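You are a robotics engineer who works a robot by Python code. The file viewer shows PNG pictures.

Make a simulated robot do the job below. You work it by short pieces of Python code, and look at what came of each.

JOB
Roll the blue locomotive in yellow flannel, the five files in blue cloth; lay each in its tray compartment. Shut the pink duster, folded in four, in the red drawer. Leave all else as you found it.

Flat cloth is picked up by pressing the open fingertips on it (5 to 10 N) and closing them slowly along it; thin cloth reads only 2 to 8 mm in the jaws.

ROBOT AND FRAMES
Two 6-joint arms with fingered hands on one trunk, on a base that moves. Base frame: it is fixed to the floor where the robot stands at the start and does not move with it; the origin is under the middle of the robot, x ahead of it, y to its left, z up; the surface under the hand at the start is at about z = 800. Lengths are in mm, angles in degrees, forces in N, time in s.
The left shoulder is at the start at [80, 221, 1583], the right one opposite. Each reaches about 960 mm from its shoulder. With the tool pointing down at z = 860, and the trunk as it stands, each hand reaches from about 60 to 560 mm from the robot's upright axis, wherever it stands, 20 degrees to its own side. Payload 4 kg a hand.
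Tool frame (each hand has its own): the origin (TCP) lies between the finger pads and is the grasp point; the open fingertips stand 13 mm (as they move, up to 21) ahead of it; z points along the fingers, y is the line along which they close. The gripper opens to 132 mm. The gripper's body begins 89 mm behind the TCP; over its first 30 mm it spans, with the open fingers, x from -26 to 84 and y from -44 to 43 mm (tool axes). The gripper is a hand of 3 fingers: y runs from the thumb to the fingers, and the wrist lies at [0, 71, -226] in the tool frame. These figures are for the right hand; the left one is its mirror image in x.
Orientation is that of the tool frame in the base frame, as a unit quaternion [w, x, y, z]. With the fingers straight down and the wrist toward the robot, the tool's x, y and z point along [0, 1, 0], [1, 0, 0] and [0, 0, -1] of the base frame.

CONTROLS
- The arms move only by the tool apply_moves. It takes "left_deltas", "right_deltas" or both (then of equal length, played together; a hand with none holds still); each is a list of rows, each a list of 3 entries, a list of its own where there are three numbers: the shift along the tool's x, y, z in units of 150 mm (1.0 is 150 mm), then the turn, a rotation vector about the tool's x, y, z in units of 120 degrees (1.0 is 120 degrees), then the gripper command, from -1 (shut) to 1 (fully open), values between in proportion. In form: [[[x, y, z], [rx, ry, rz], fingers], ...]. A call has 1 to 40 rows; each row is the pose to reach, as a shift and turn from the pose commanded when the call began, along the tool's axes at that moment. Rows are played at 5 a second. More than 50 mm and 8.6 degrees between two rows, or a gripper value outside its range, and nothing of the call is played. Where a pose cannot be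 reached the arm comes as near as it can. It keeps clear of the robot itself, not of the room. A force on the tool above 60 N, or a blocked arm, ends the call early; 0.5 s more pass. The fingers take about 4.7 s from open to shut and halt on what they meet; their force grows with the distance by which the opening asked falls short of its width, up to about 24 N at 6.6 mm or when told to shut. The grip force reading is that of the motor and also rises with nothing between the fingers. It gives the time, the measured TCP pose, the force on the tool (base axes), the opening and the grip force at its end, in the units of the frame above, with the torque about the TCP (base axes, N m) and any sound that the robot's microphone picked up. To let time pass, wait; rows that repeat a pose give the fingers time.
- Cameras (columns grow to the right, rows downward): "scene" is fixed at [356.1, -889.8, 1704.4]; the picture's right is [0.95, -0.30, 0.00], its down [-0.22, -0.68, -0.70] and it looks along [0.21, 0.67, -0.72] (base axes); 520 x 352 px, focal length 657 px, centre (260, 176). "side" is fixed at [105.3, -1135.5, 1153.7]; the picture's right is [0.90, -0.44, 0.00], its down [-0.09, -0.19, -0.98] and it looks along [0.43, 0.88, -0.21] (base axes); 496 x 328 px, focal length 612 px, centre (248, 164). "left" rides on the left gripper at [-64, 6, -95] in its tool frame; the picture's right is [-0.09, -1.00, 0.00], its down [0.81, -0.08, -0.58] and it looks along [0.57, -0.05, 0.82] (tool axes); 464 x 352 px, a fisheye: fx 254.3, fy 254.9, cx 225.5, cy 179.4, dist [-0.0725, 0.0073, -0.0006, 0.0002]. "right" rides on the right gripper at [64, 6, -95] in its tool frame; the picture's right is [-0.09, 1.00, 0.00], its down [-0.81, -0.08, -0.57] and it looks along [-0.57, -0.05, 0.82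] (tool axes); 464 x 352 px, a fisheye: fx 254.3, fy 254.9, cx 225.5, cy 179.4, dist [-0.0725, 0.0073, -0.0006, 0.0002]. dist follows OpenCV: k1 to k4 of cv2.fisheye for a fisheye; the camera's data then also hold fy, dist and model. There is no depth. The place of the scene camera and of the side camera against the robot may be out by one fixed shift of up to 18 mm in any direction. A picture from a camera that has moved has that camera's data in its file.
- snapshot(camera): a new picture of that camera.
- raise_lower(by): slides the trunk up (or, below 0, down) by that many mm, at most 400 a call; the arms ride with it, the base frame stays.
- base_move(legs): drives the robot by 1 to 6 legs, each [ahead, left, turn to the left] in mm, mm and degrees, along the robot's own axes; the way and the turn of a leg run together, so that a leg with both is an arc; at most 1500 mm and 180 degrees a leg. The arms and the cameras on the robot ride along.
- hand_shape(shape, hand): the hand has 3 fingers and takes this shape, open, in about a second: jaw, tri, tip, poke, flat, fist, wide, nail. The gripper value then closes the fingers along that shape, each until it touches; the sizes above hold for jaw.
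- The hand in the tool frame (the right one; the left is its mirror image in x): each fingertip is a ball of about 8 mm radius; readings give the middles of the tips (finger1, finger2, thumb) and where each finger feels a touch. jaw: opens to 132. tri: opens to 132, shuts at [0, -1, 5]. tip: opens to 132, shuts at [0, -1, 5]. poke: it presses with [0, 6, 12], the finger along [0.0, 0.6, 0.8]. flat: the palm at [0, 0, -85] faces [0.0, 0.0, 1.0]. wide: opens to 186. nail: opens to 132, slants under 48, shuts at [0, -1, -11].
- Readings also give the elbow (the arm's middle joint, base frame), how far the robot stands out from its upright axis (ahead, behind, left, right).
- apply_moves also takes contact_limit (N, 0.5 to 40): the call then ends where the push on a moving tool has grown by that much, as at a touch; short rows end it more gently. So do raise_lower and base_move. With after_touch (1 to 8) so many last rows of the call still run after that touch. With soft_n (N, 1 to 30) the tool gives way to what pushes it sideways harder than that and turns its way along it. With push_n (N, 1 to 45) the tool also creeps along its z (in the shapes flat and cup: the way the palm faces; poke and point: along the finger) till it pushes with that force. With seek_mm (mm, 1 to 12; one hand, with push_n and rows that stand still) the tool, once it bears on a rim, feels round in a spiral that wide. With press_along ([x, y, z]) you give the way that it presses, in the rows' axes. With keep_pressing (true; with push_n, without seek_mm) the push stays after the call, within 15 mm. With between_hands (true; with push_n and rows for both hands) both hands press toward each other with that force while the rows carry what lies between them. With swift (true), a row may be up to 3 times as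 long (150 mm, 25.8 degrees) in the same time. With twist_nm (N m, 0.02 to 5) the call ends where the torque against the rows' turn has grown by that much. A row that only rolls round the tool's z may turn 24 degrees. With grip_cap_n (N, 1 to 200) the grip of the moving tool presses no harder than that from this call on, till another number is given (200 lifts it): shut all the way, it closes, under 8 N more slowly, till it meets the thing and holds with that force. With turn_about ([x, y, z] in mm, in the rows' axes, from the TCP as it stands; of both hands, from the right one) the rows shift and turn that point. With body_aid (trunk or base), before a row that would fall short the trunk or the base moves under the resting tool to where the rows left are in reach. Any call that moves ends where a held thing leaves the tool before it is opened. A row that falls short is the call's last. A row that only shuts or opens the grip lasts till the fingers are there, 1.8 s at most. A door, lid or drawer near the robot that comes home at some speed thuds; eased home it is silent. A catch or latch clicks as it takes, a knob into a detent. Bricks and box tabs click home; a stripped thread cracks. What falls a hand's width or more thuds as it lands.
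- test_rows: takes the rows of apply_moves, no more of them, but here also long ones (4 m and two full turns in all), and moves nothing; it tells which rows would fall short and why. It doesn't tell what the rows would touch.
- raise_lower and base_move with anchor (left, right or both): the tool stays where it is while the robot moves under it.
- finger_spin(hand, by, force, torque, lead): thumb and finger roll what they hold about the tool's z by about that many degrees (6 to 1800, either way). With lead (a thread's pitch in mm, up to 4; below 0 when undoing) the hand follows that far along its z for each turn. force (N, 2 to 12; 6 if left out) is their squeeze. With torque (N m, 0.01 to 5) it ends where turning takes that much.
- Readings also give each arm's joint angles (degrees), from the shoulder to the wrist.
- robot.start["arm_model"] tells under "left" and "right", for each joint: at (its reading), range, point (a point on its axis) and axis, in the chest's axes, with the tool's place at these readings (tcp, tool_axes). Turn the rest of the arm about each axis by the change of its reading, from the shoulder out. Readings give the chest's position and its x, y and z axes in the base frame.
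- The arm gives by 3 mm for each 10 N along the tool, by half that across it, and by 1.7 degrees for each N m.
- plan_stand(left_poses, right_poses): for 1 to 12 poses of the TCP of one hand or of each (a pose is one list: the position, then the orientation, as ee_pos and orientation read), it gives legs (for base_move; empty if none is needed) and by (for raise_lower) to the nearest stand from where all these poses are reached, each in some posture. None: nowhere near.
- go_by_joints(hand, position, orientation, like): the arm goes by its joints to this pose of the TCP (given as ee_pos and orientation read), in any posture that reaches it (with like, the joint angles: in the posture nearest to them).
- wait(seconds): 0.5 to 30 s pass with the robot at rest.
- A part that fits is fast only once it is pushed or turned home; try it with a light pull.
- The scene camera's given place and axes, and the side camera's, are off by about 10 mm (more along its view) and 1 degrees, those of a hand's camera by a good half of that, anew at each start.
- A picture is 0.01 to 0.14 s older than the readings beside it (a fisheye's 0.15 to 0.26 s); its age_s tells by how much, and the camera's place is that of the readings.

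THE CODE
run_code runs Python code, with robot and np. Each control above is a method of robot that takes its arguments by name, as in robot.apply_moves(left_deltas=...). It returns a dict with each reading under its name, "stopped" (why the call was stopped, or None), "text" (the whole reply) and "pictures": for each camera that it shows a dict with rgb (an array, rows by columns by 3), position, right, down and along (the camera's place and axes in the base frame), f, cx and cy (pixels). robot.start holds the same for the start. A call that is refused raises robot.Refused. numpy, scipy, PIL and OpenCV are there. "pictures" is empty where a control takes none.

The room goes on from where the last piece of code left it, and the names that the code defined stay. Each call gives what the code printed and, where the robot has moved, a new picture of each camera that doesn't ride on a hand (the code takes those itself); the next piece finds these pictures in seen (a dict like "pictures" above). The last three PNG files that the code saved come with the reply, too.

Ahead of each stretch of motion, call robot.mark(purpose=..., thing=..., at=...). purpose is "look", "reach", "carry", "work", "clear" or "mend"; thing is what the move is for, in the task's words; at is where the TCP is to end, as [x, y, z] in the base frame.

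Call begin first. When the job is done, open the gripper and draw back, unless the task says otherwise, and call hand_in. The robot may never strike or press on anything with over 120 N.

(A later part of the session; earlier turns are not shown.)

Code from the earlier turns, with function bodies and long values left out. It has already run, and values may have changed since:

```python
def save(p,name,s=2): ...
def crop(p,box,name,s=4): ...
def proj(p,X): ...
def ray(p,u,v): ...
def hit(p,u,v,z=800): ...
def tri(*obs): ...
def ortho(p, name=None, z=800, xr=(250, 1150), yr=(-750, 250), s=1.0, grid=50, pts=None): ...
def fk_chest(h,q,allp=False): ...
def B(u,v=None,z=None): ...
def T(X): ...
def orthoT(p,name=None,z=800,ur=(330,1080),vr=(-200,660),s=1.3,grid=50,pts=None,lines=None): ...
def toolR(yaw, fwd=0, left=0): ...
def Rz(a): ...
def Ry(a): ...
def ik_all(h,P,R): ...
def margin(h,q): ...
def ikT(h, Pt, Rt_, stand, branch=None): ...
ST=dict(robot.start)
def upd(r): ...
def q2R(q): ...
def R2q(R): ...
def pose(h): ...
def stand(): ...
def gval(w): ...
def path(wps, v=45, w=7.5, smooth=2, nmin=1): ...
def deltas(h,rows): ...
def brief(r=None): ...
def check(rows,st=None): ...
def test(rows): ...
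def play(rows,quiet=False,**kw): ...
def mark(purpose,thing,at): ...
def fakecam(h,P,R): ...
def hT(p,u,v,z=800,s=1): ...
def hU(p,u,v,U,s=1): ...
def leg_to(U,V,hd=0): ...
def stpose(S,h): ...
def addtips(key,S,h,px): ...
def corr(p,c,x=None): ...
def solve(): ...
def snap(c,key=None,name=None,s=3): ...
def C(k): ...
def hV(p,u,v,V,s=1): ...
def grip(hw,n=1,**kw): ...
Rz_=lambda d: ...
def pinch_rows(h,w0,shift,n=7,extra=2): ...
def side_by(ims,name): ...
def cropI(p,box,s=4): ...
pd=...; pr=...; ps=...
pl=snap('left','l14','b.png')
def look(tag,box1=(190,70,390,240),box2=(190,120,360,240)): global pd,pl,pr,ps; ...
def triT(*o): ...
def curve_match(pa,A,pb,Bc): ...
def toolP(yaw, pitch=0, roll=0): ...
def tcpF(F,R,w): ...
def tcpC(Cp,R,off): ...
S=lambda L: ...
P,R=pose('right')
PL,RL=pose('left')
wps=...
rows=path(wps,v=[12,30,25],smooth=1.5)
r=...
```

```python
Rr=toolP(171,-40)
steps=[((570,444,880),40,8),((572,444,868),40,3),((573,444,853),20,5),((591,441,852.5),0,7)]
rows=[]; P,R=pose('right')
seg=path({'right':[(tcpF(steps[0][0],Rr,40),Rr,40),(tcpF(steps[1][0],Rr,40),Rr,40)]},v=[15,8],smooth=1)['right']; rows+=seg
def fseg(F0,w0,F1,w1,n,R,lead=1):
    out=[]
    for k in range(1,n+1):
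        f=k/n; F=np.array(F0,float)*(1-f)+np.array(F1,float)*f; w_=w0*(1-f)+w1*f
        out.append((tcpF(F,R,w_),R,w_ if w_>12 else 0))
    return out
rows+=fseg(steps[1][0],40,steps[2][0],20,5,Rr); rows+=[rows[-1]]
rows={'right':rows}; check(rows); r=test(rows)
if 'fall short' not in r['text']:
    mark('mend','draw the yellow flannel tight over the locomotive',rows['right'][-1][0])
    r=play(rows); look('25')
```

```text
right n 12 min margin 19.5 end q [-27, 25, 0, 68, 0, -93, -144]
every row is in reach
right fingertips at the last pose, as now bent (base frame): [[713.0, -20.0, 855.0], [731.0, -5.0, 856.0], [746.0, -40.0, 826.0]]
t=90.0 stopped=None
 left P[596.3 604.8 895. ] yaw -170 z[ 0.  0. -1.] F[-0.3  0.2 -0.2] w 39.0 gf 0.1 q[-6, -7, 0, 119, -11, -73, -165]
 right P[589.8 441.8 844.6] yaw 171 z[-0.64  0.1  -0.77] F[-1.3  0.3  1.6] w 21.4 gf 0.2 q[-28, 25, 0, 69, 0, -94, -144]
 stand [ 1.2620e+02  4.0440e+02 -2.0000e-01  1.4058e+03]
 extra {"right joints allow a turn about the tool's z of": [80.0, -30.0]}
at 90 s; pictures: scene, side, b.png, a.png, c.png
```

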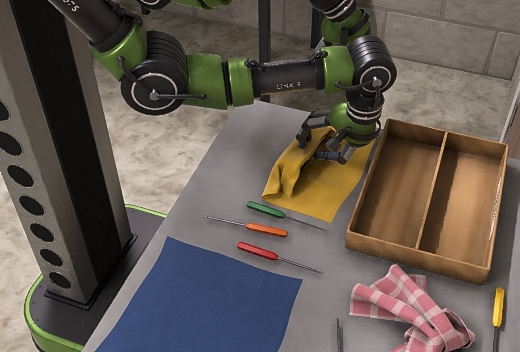

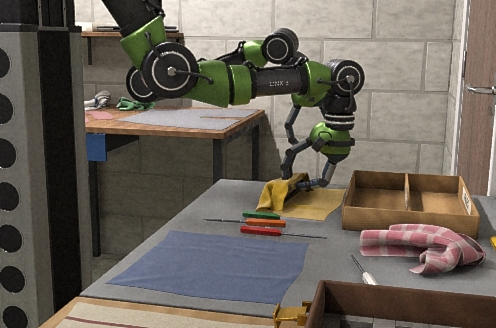

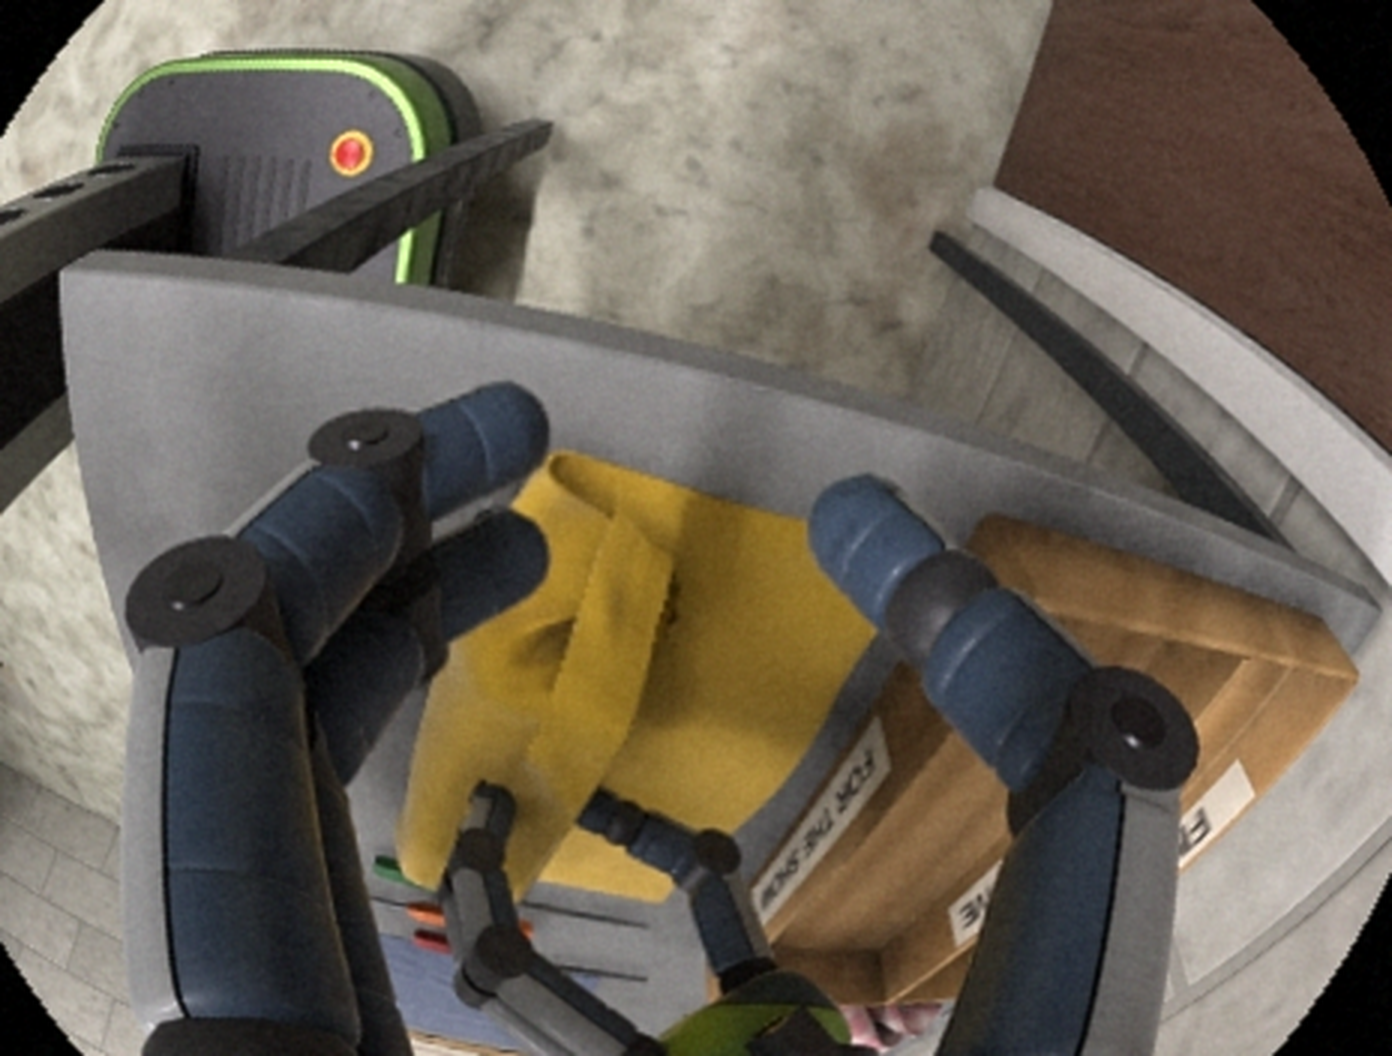

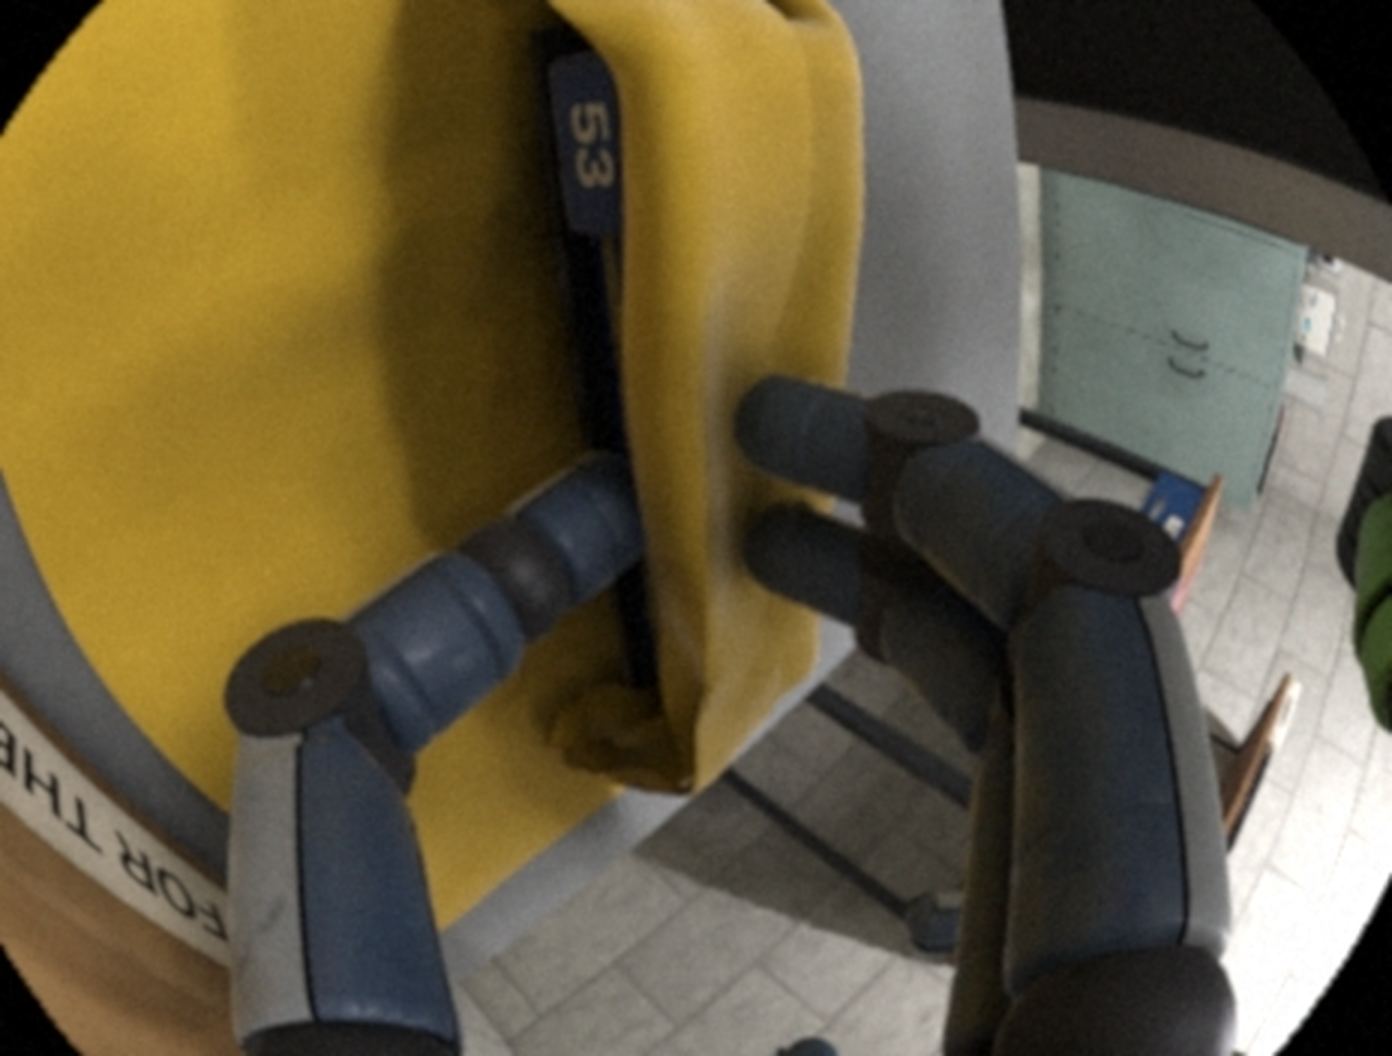

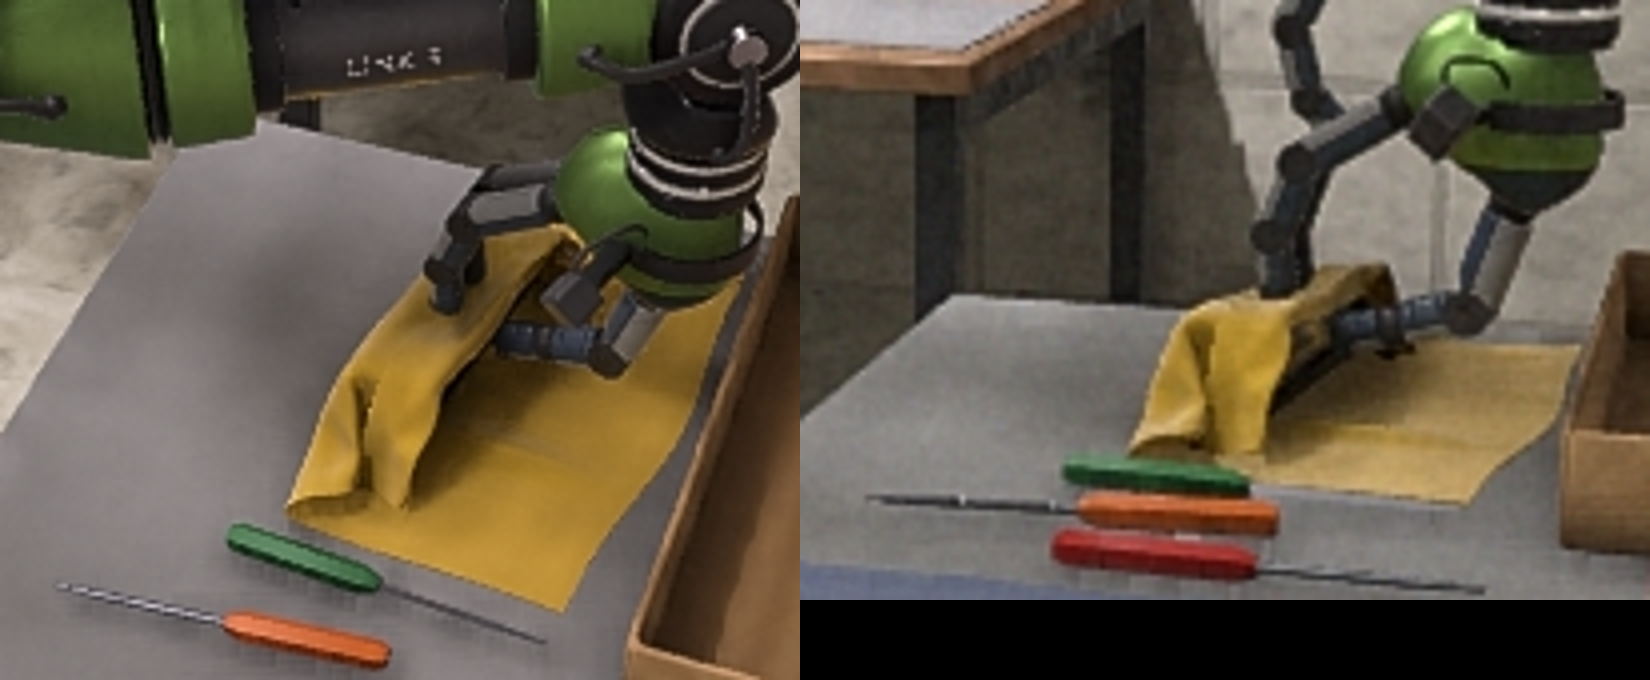

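```python
rows=fseg((573,444,852.5),20,(591,441,851.5),0,6,Rr); rows+=[rows[-1]]*2
r=play({'right':rows},grip_cap_n=10); print(ST['right_fingertips']); look('26')
```

```text
t=92.4 stopped=None
 left P[596.3 604.8 895. ] yaw -170 z[ 0.  0. -1.] F[-0.3  0.4  0.1] w 39.0 gf 0.0 q[-6, -7, 0, 119, -11, -73, -165]
 right P[601.2 439.3 851.3] yaw 171 z[-0.63  0.1  -0.77] F[-0.9  0.3  3.5] w 0.0 gf 10.2 q[-27, 26, 0, 68, 0, -94, -145]
 stand [ 1.2610e+02  4.0450e+02 -2.0000e-01  1.4057e+03]
 extra {'left_mean force': [-0.05, 0.57, -0.14], 'right_mean force': [-0.46, 0.76, 4.05], "right joints allow a turn about the tool's z of": [70.0, -30.0]}
[[12.3, 8.2, 7.0], [-11.7, 7.0, 7.7], [0.6, -5.2, 4.7]]
at 92 s; pictures: scene, side, b.png, a.png, c.png
```

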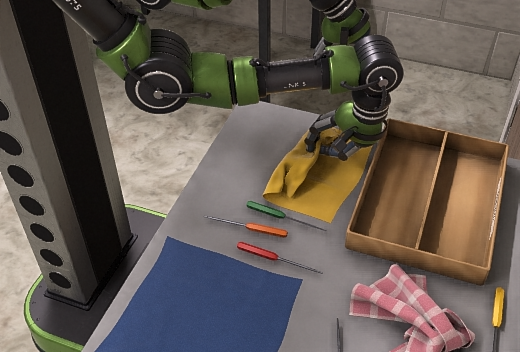

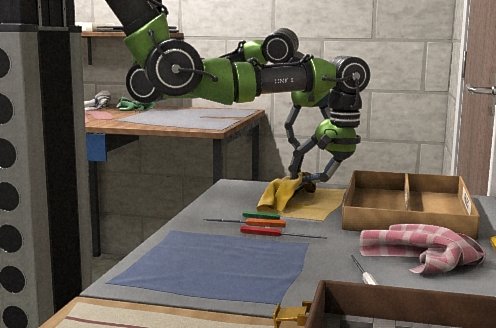

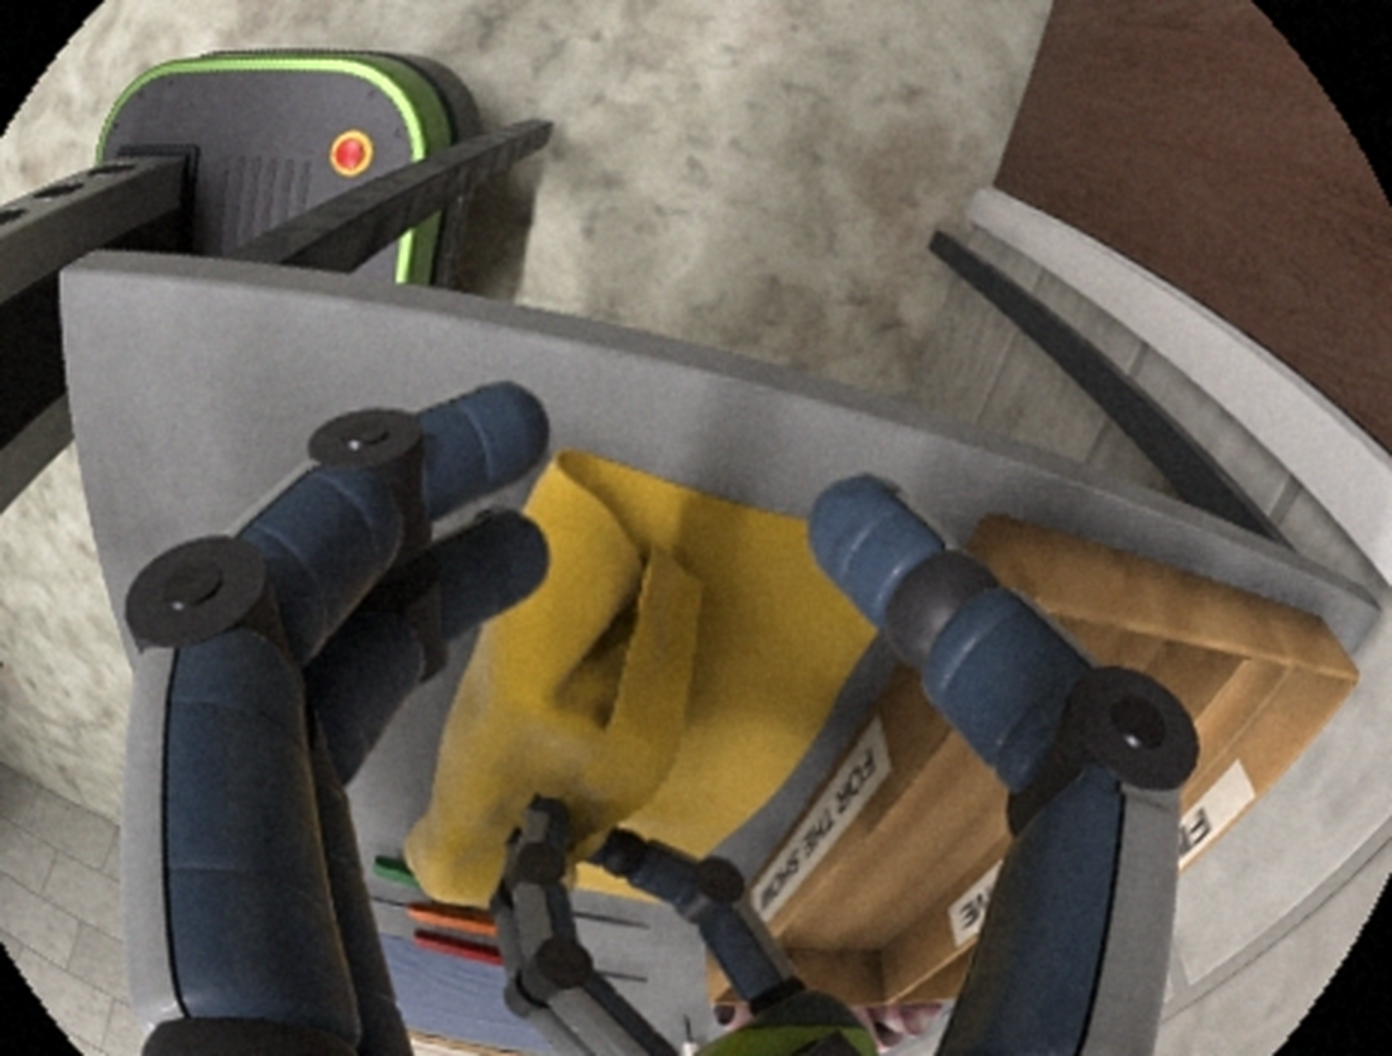

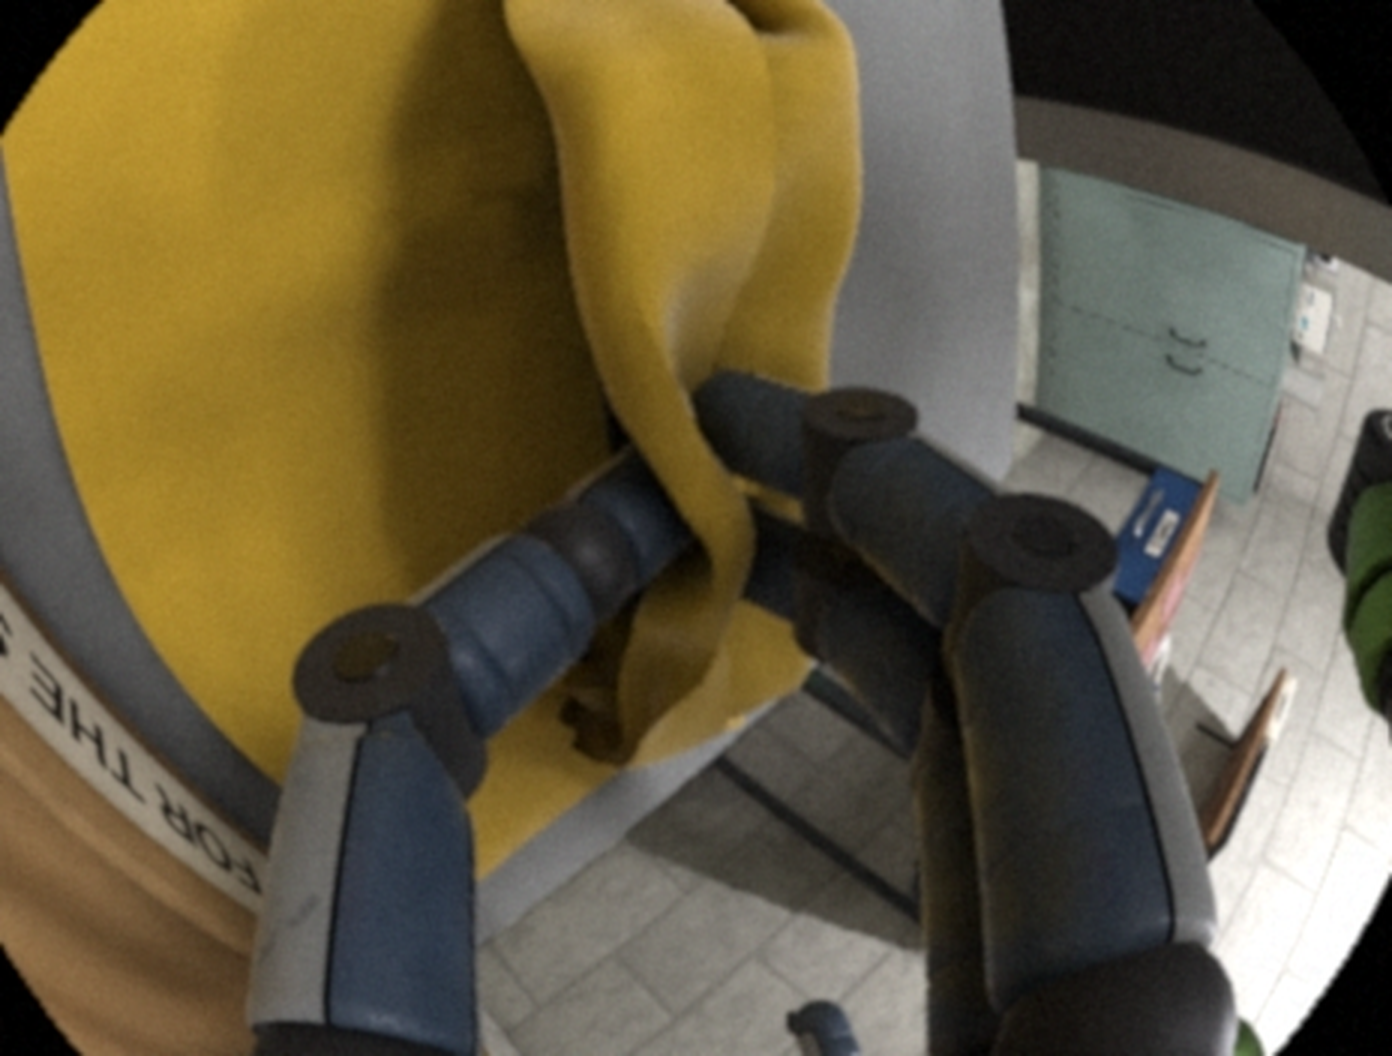

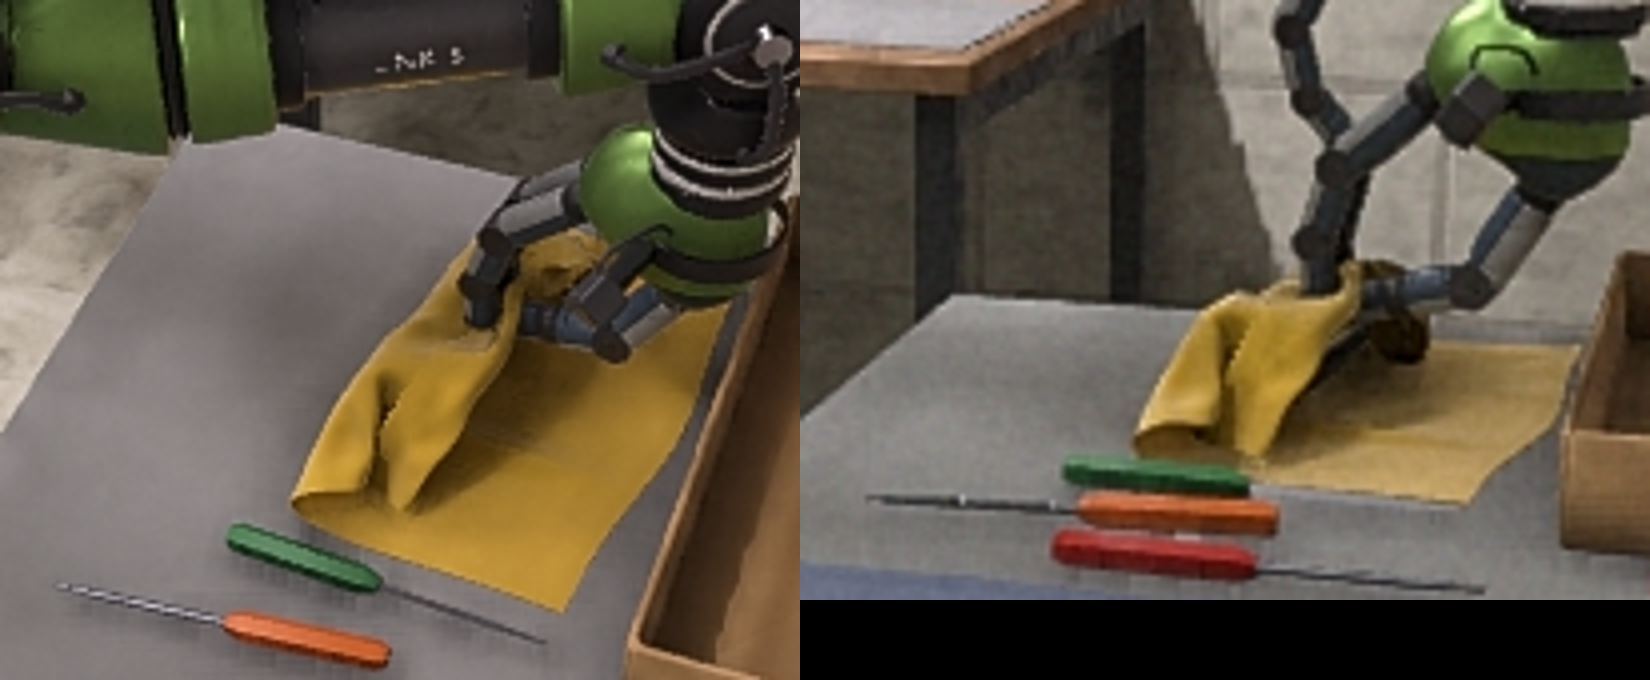

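```python
Fp=[(594,440.6,850.5),(597,440,847),(598.5,440,842),(599,440,837),(599.5,440,832),(599.5,440,832),(599.5,440,832)]
rows=[(tcpF(F,Rr,0),Rr,0) for F in Fp]
r=play({'right':rows}); print(ST['right_fingertips']); look('27')
```

```text
t=94.3 stopped=None
 left P[596.3 604.8 895. ] yaw -170 z[ 0.  0. -1.] F[-0.4  0.3  0.1] w 39.0 gf 0.1 q[-6, -7, 0, 119, -11, -73, -165]
 right P[608.  438.3 829.6] yaw 171 z[-0.63  0.1  -0.77] F[ 0.2 -0.1  0.8] w 0.0 gf 10.1 q[-26, 28, 0, 62, 0, -89, -145]
 stand [ 1.2630e+02  4.0440e+02 -2.0000e-01  1.4057e+03]
 extra {'left_mean force': [-0.04, 0.39, 0.05], 'right_mean force': [0.06, -0.1, 0.76], "right joints allow a turn about the tool's z of": [60.0, -30.0]}
[[12.3, 8.2, 7.0], [-12.3, 7.0, 6.0], [0.6, -5.2, 4.7]]
at 94 s; pictures: scene, side, b.png, a.png, c.png
```

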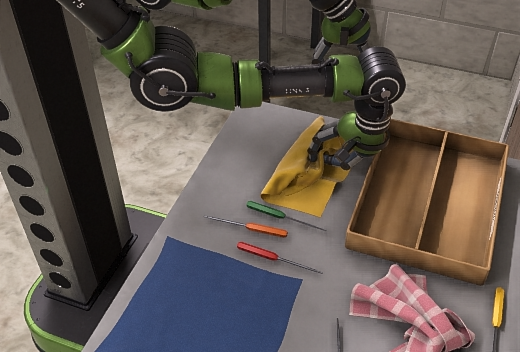

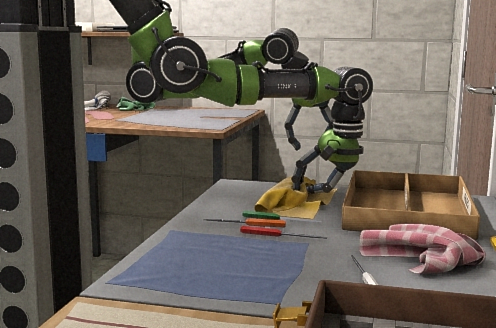

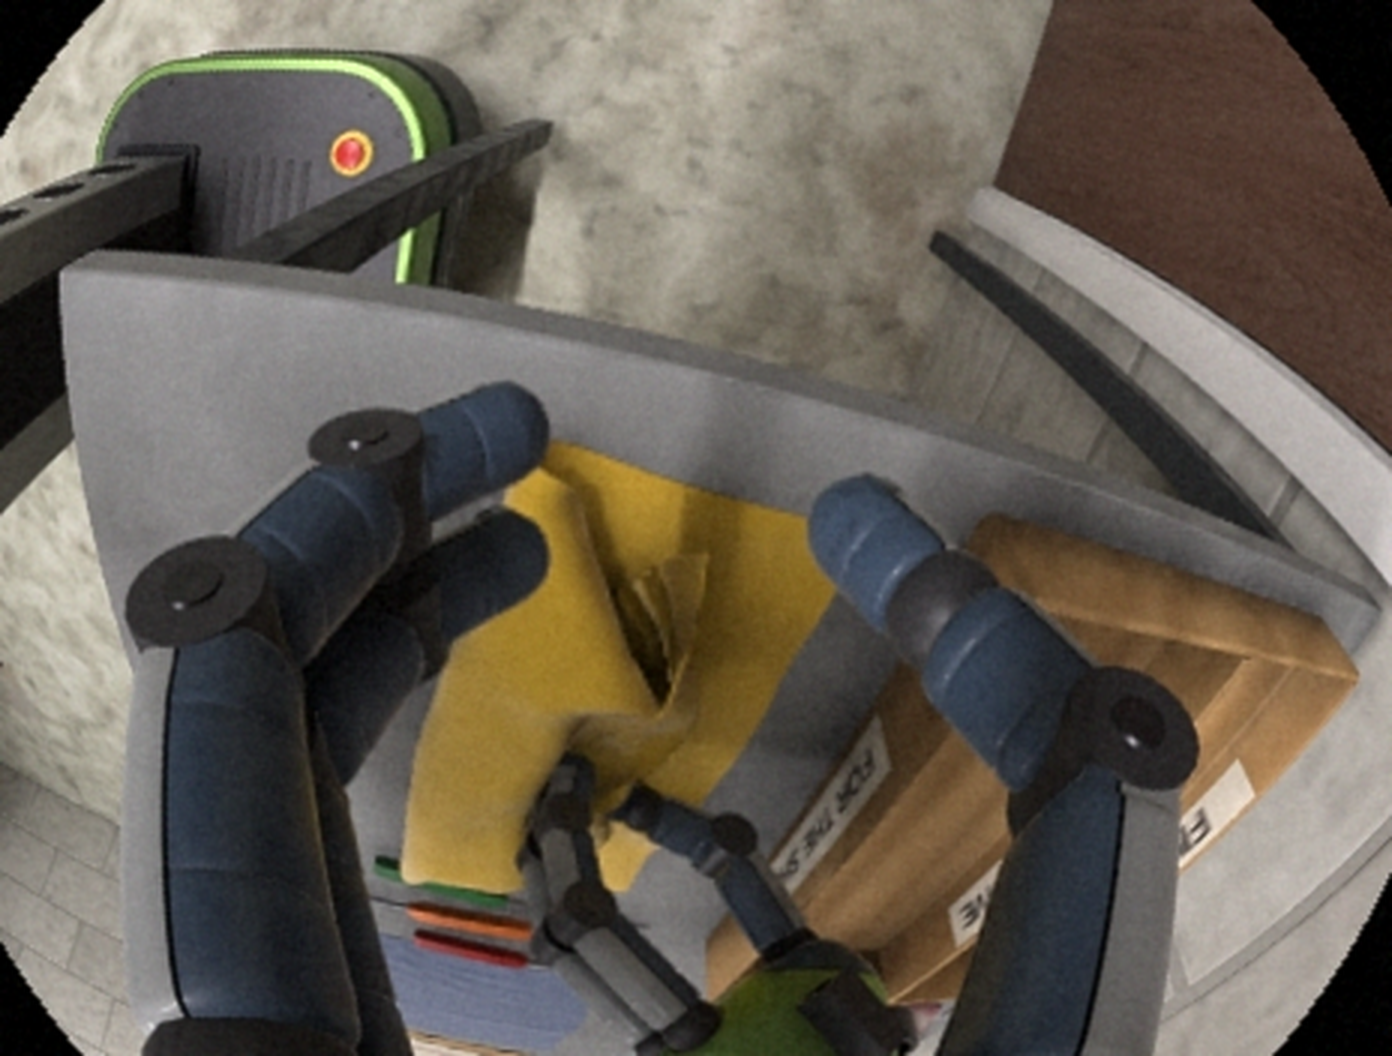

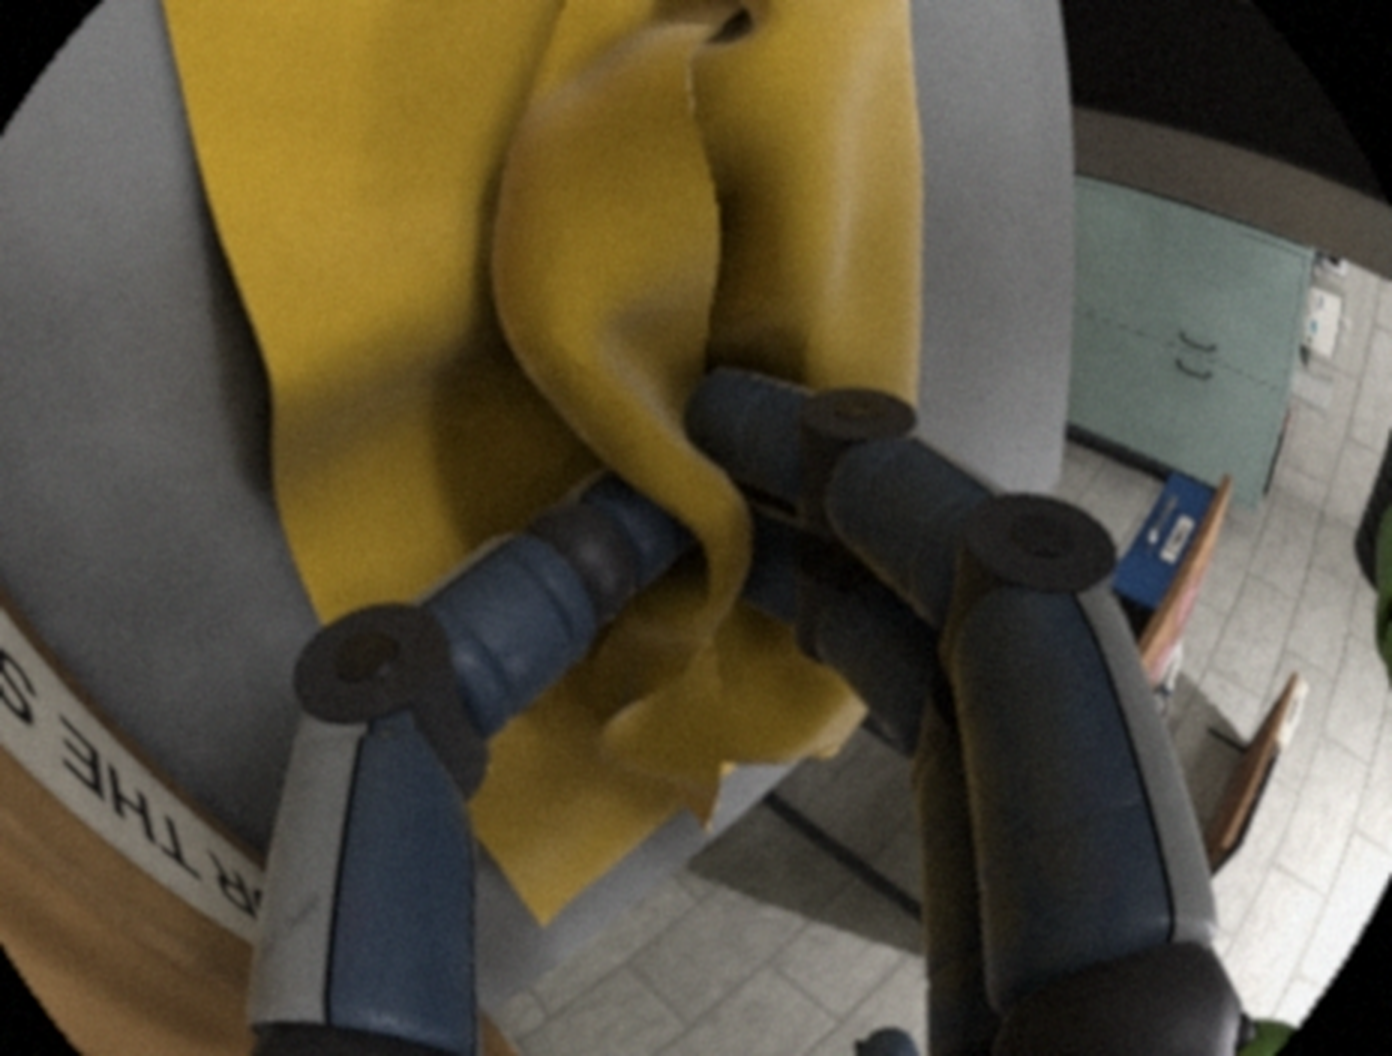

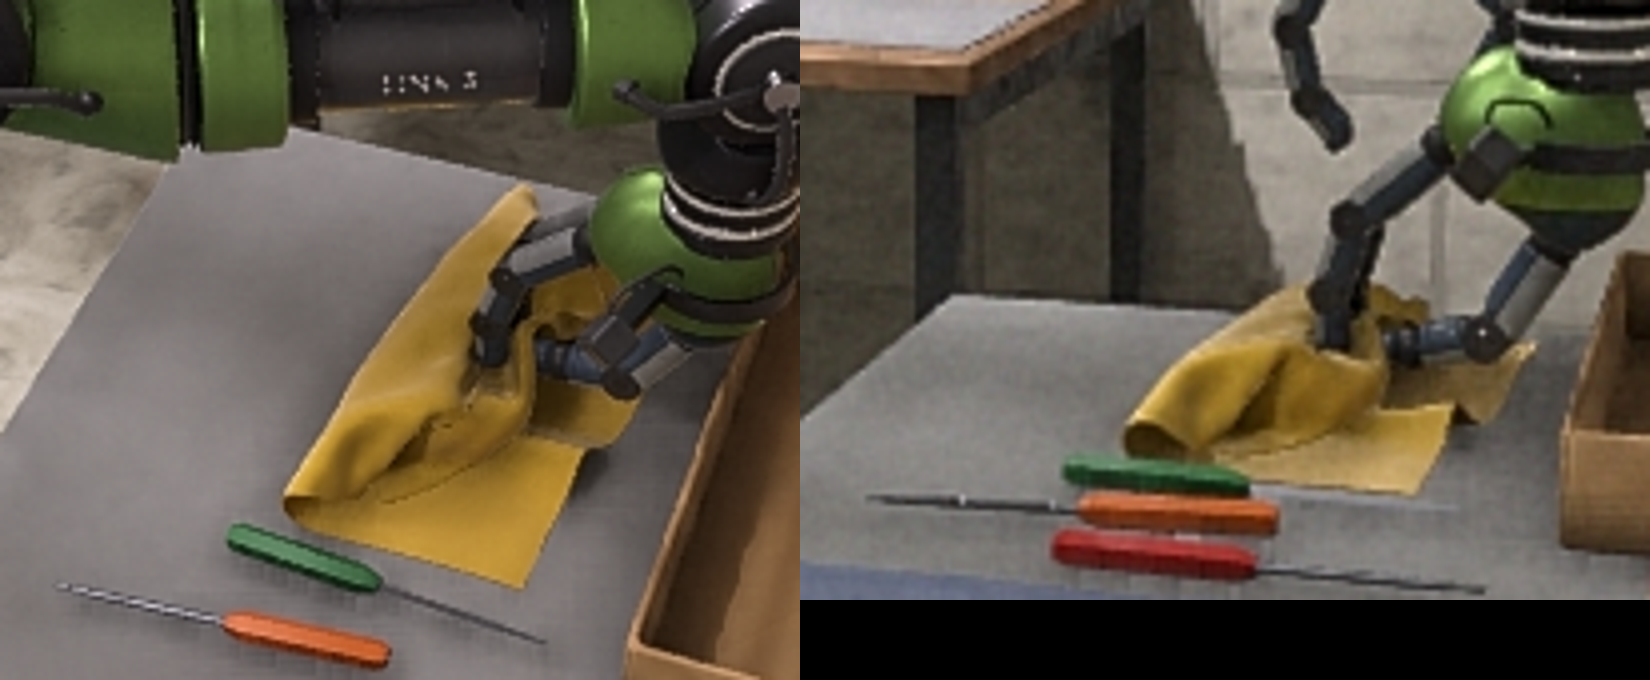

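```python
side_by([orthoT(ps,z=802,ur=(480,720),vr=(290,590),s=2.3,grid=20),orthoT(pl,z=802,ur=(480,720),vr=(290,590),s=2.3,grid=20)],'a.png')
side_by([orthoT(ps,z=830,ur=(480,720),vr=(290,590),s=2.3,grid=20),orthoT(pl,z=830,ur=(480,720),vr=(290,590),s=2.3,grid=20)],'b.png')
side_by([cropI(ps,(245,105,345,215),8),cropI(pd,(240,160,340,220),8)],'c.png')
print([hT(pr,u,v,802,3).tolist() for u,v in [(165,0),(210,200),(272,390),(280,500),(320,620),(545,922)]])
print([hT(pr,u,v,832,3).tolist() for u,v in [(912,30),(922,200),(918,380),(850,200),(715,200),(495,270)]])
```

```text
[[647.0, 336.6, 802.0], [649.5, 368.7, 802.0], [652.4, 398.2, 802.0], [659.2, 413.6, 802.0], [664.3, 435.3, 802.0], [670.7, 556.4, 802.0]]
[[540.0, 375.0, 832.0], [544.7, 407.9, 832.0], [550.9, 443.7, 832.0], [565.6, 402.2, 832.0], [593.4, 393.8, 832.0], [626.1, 390.1, 832.0]]
at 94 s; pictures: a.png, b.png, c.png
```

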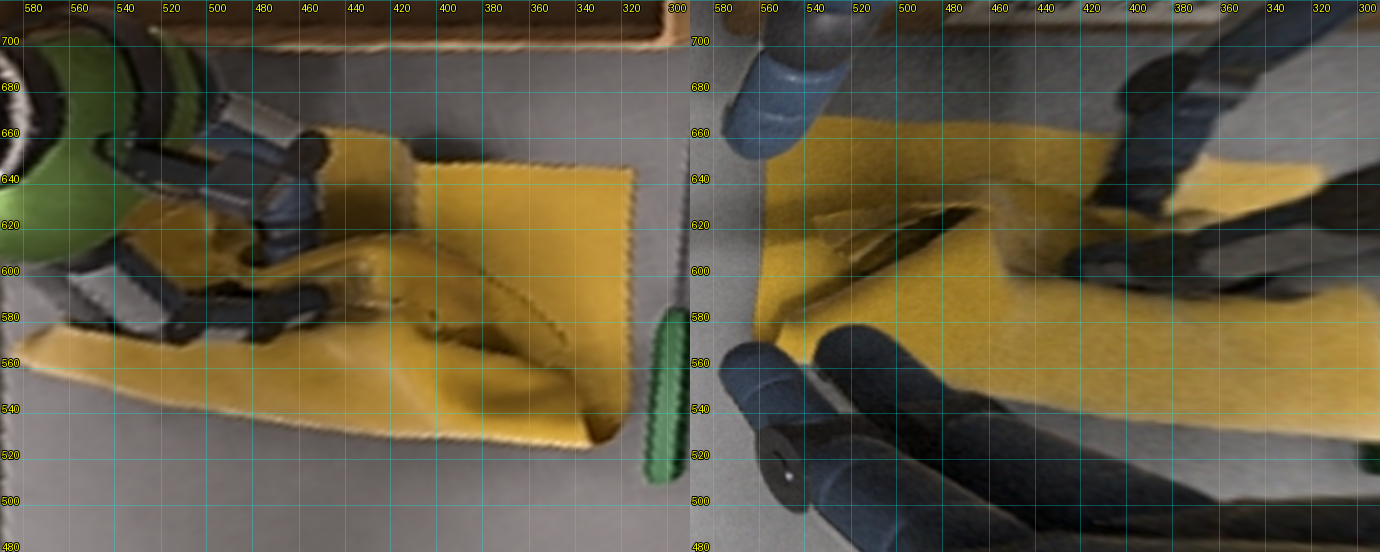

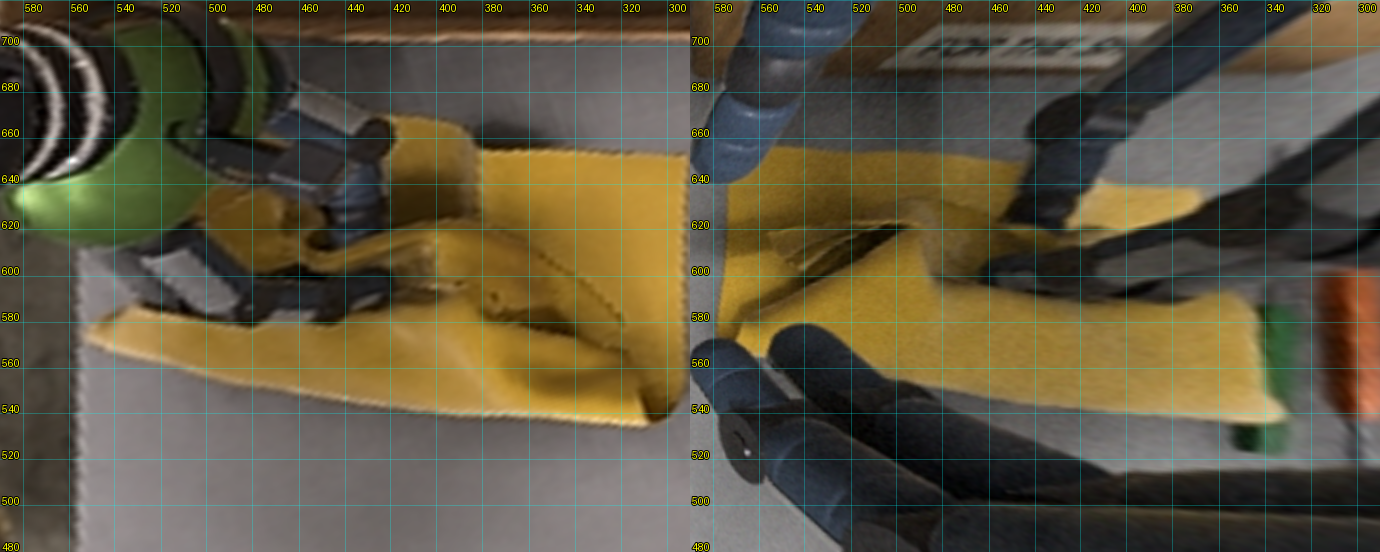

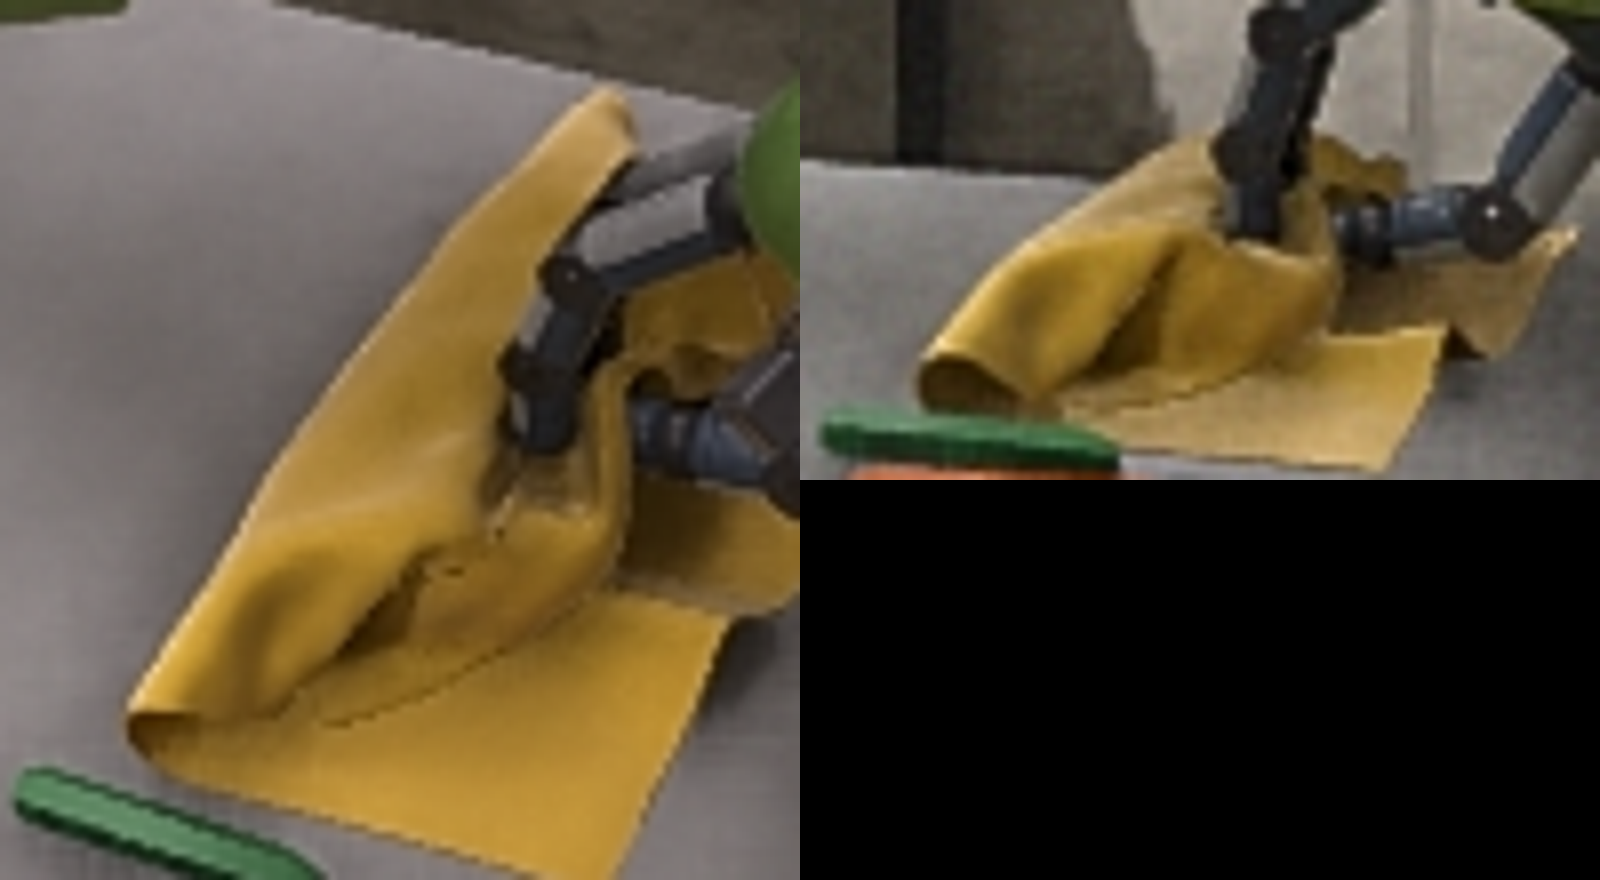

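```python
mark('reach','locomotive in the yellow flannel, to roll it on',(572,422,822))
R1=toolP(171,-36); R2=toolP(172,-15); R3=toolP(172,9)
wp=[(tcpF((607,439,838),R1,22),R1,22),(tcpF((613,438,843),R1,22),R1,30),(tcpF((590,432,872),R2,50),R2,66),(tcpF((532,428,852),R3,68),R3,68)]
rows=path({'right':wp},v=[3.5,5,12,14],smooth=1.5); check(rows); r=test(rows)
if 'fall short' not in r['text']:
    r=play(rows); look('28')
```

```text
right n 15 min margin 26.5 end q [-43, -2, 0, 105, -38, -72, -127]
every row is in reach
right fingertips at the last pose, as now bent (base frame): [[697.0, -36.0, 855.0], [715.0, -20.0, 856.0], [714.0, -37.0, 859.0]]
t=97.9 stopped=None
 left P[596.5 604.7 894.9] yaw -170 z[ 0.  0. -1.] F[-0.1  0.2  0.1] w 39.0 gf 0.1 q[-6, -7, 0, 119, -11, -73, -165]
 right P[572.6 422.  863.9] yaw 172 z[ 0.15 -0.02 -0.99] F[ 0.7 -0.2  0.3] w 68.2 gf 0.0 q[-44, -2, 0, 106, -38, -73, -127]
 stand [ 1.2550e+02  4.0430e+02 -2.0000e-01  1.4057e+03]
 extra {"right joints allow a turn about the tool's z of": [70.0, -30.0]}
at 98 s; pictures: scene, side, b.png, a.png, c.png
```

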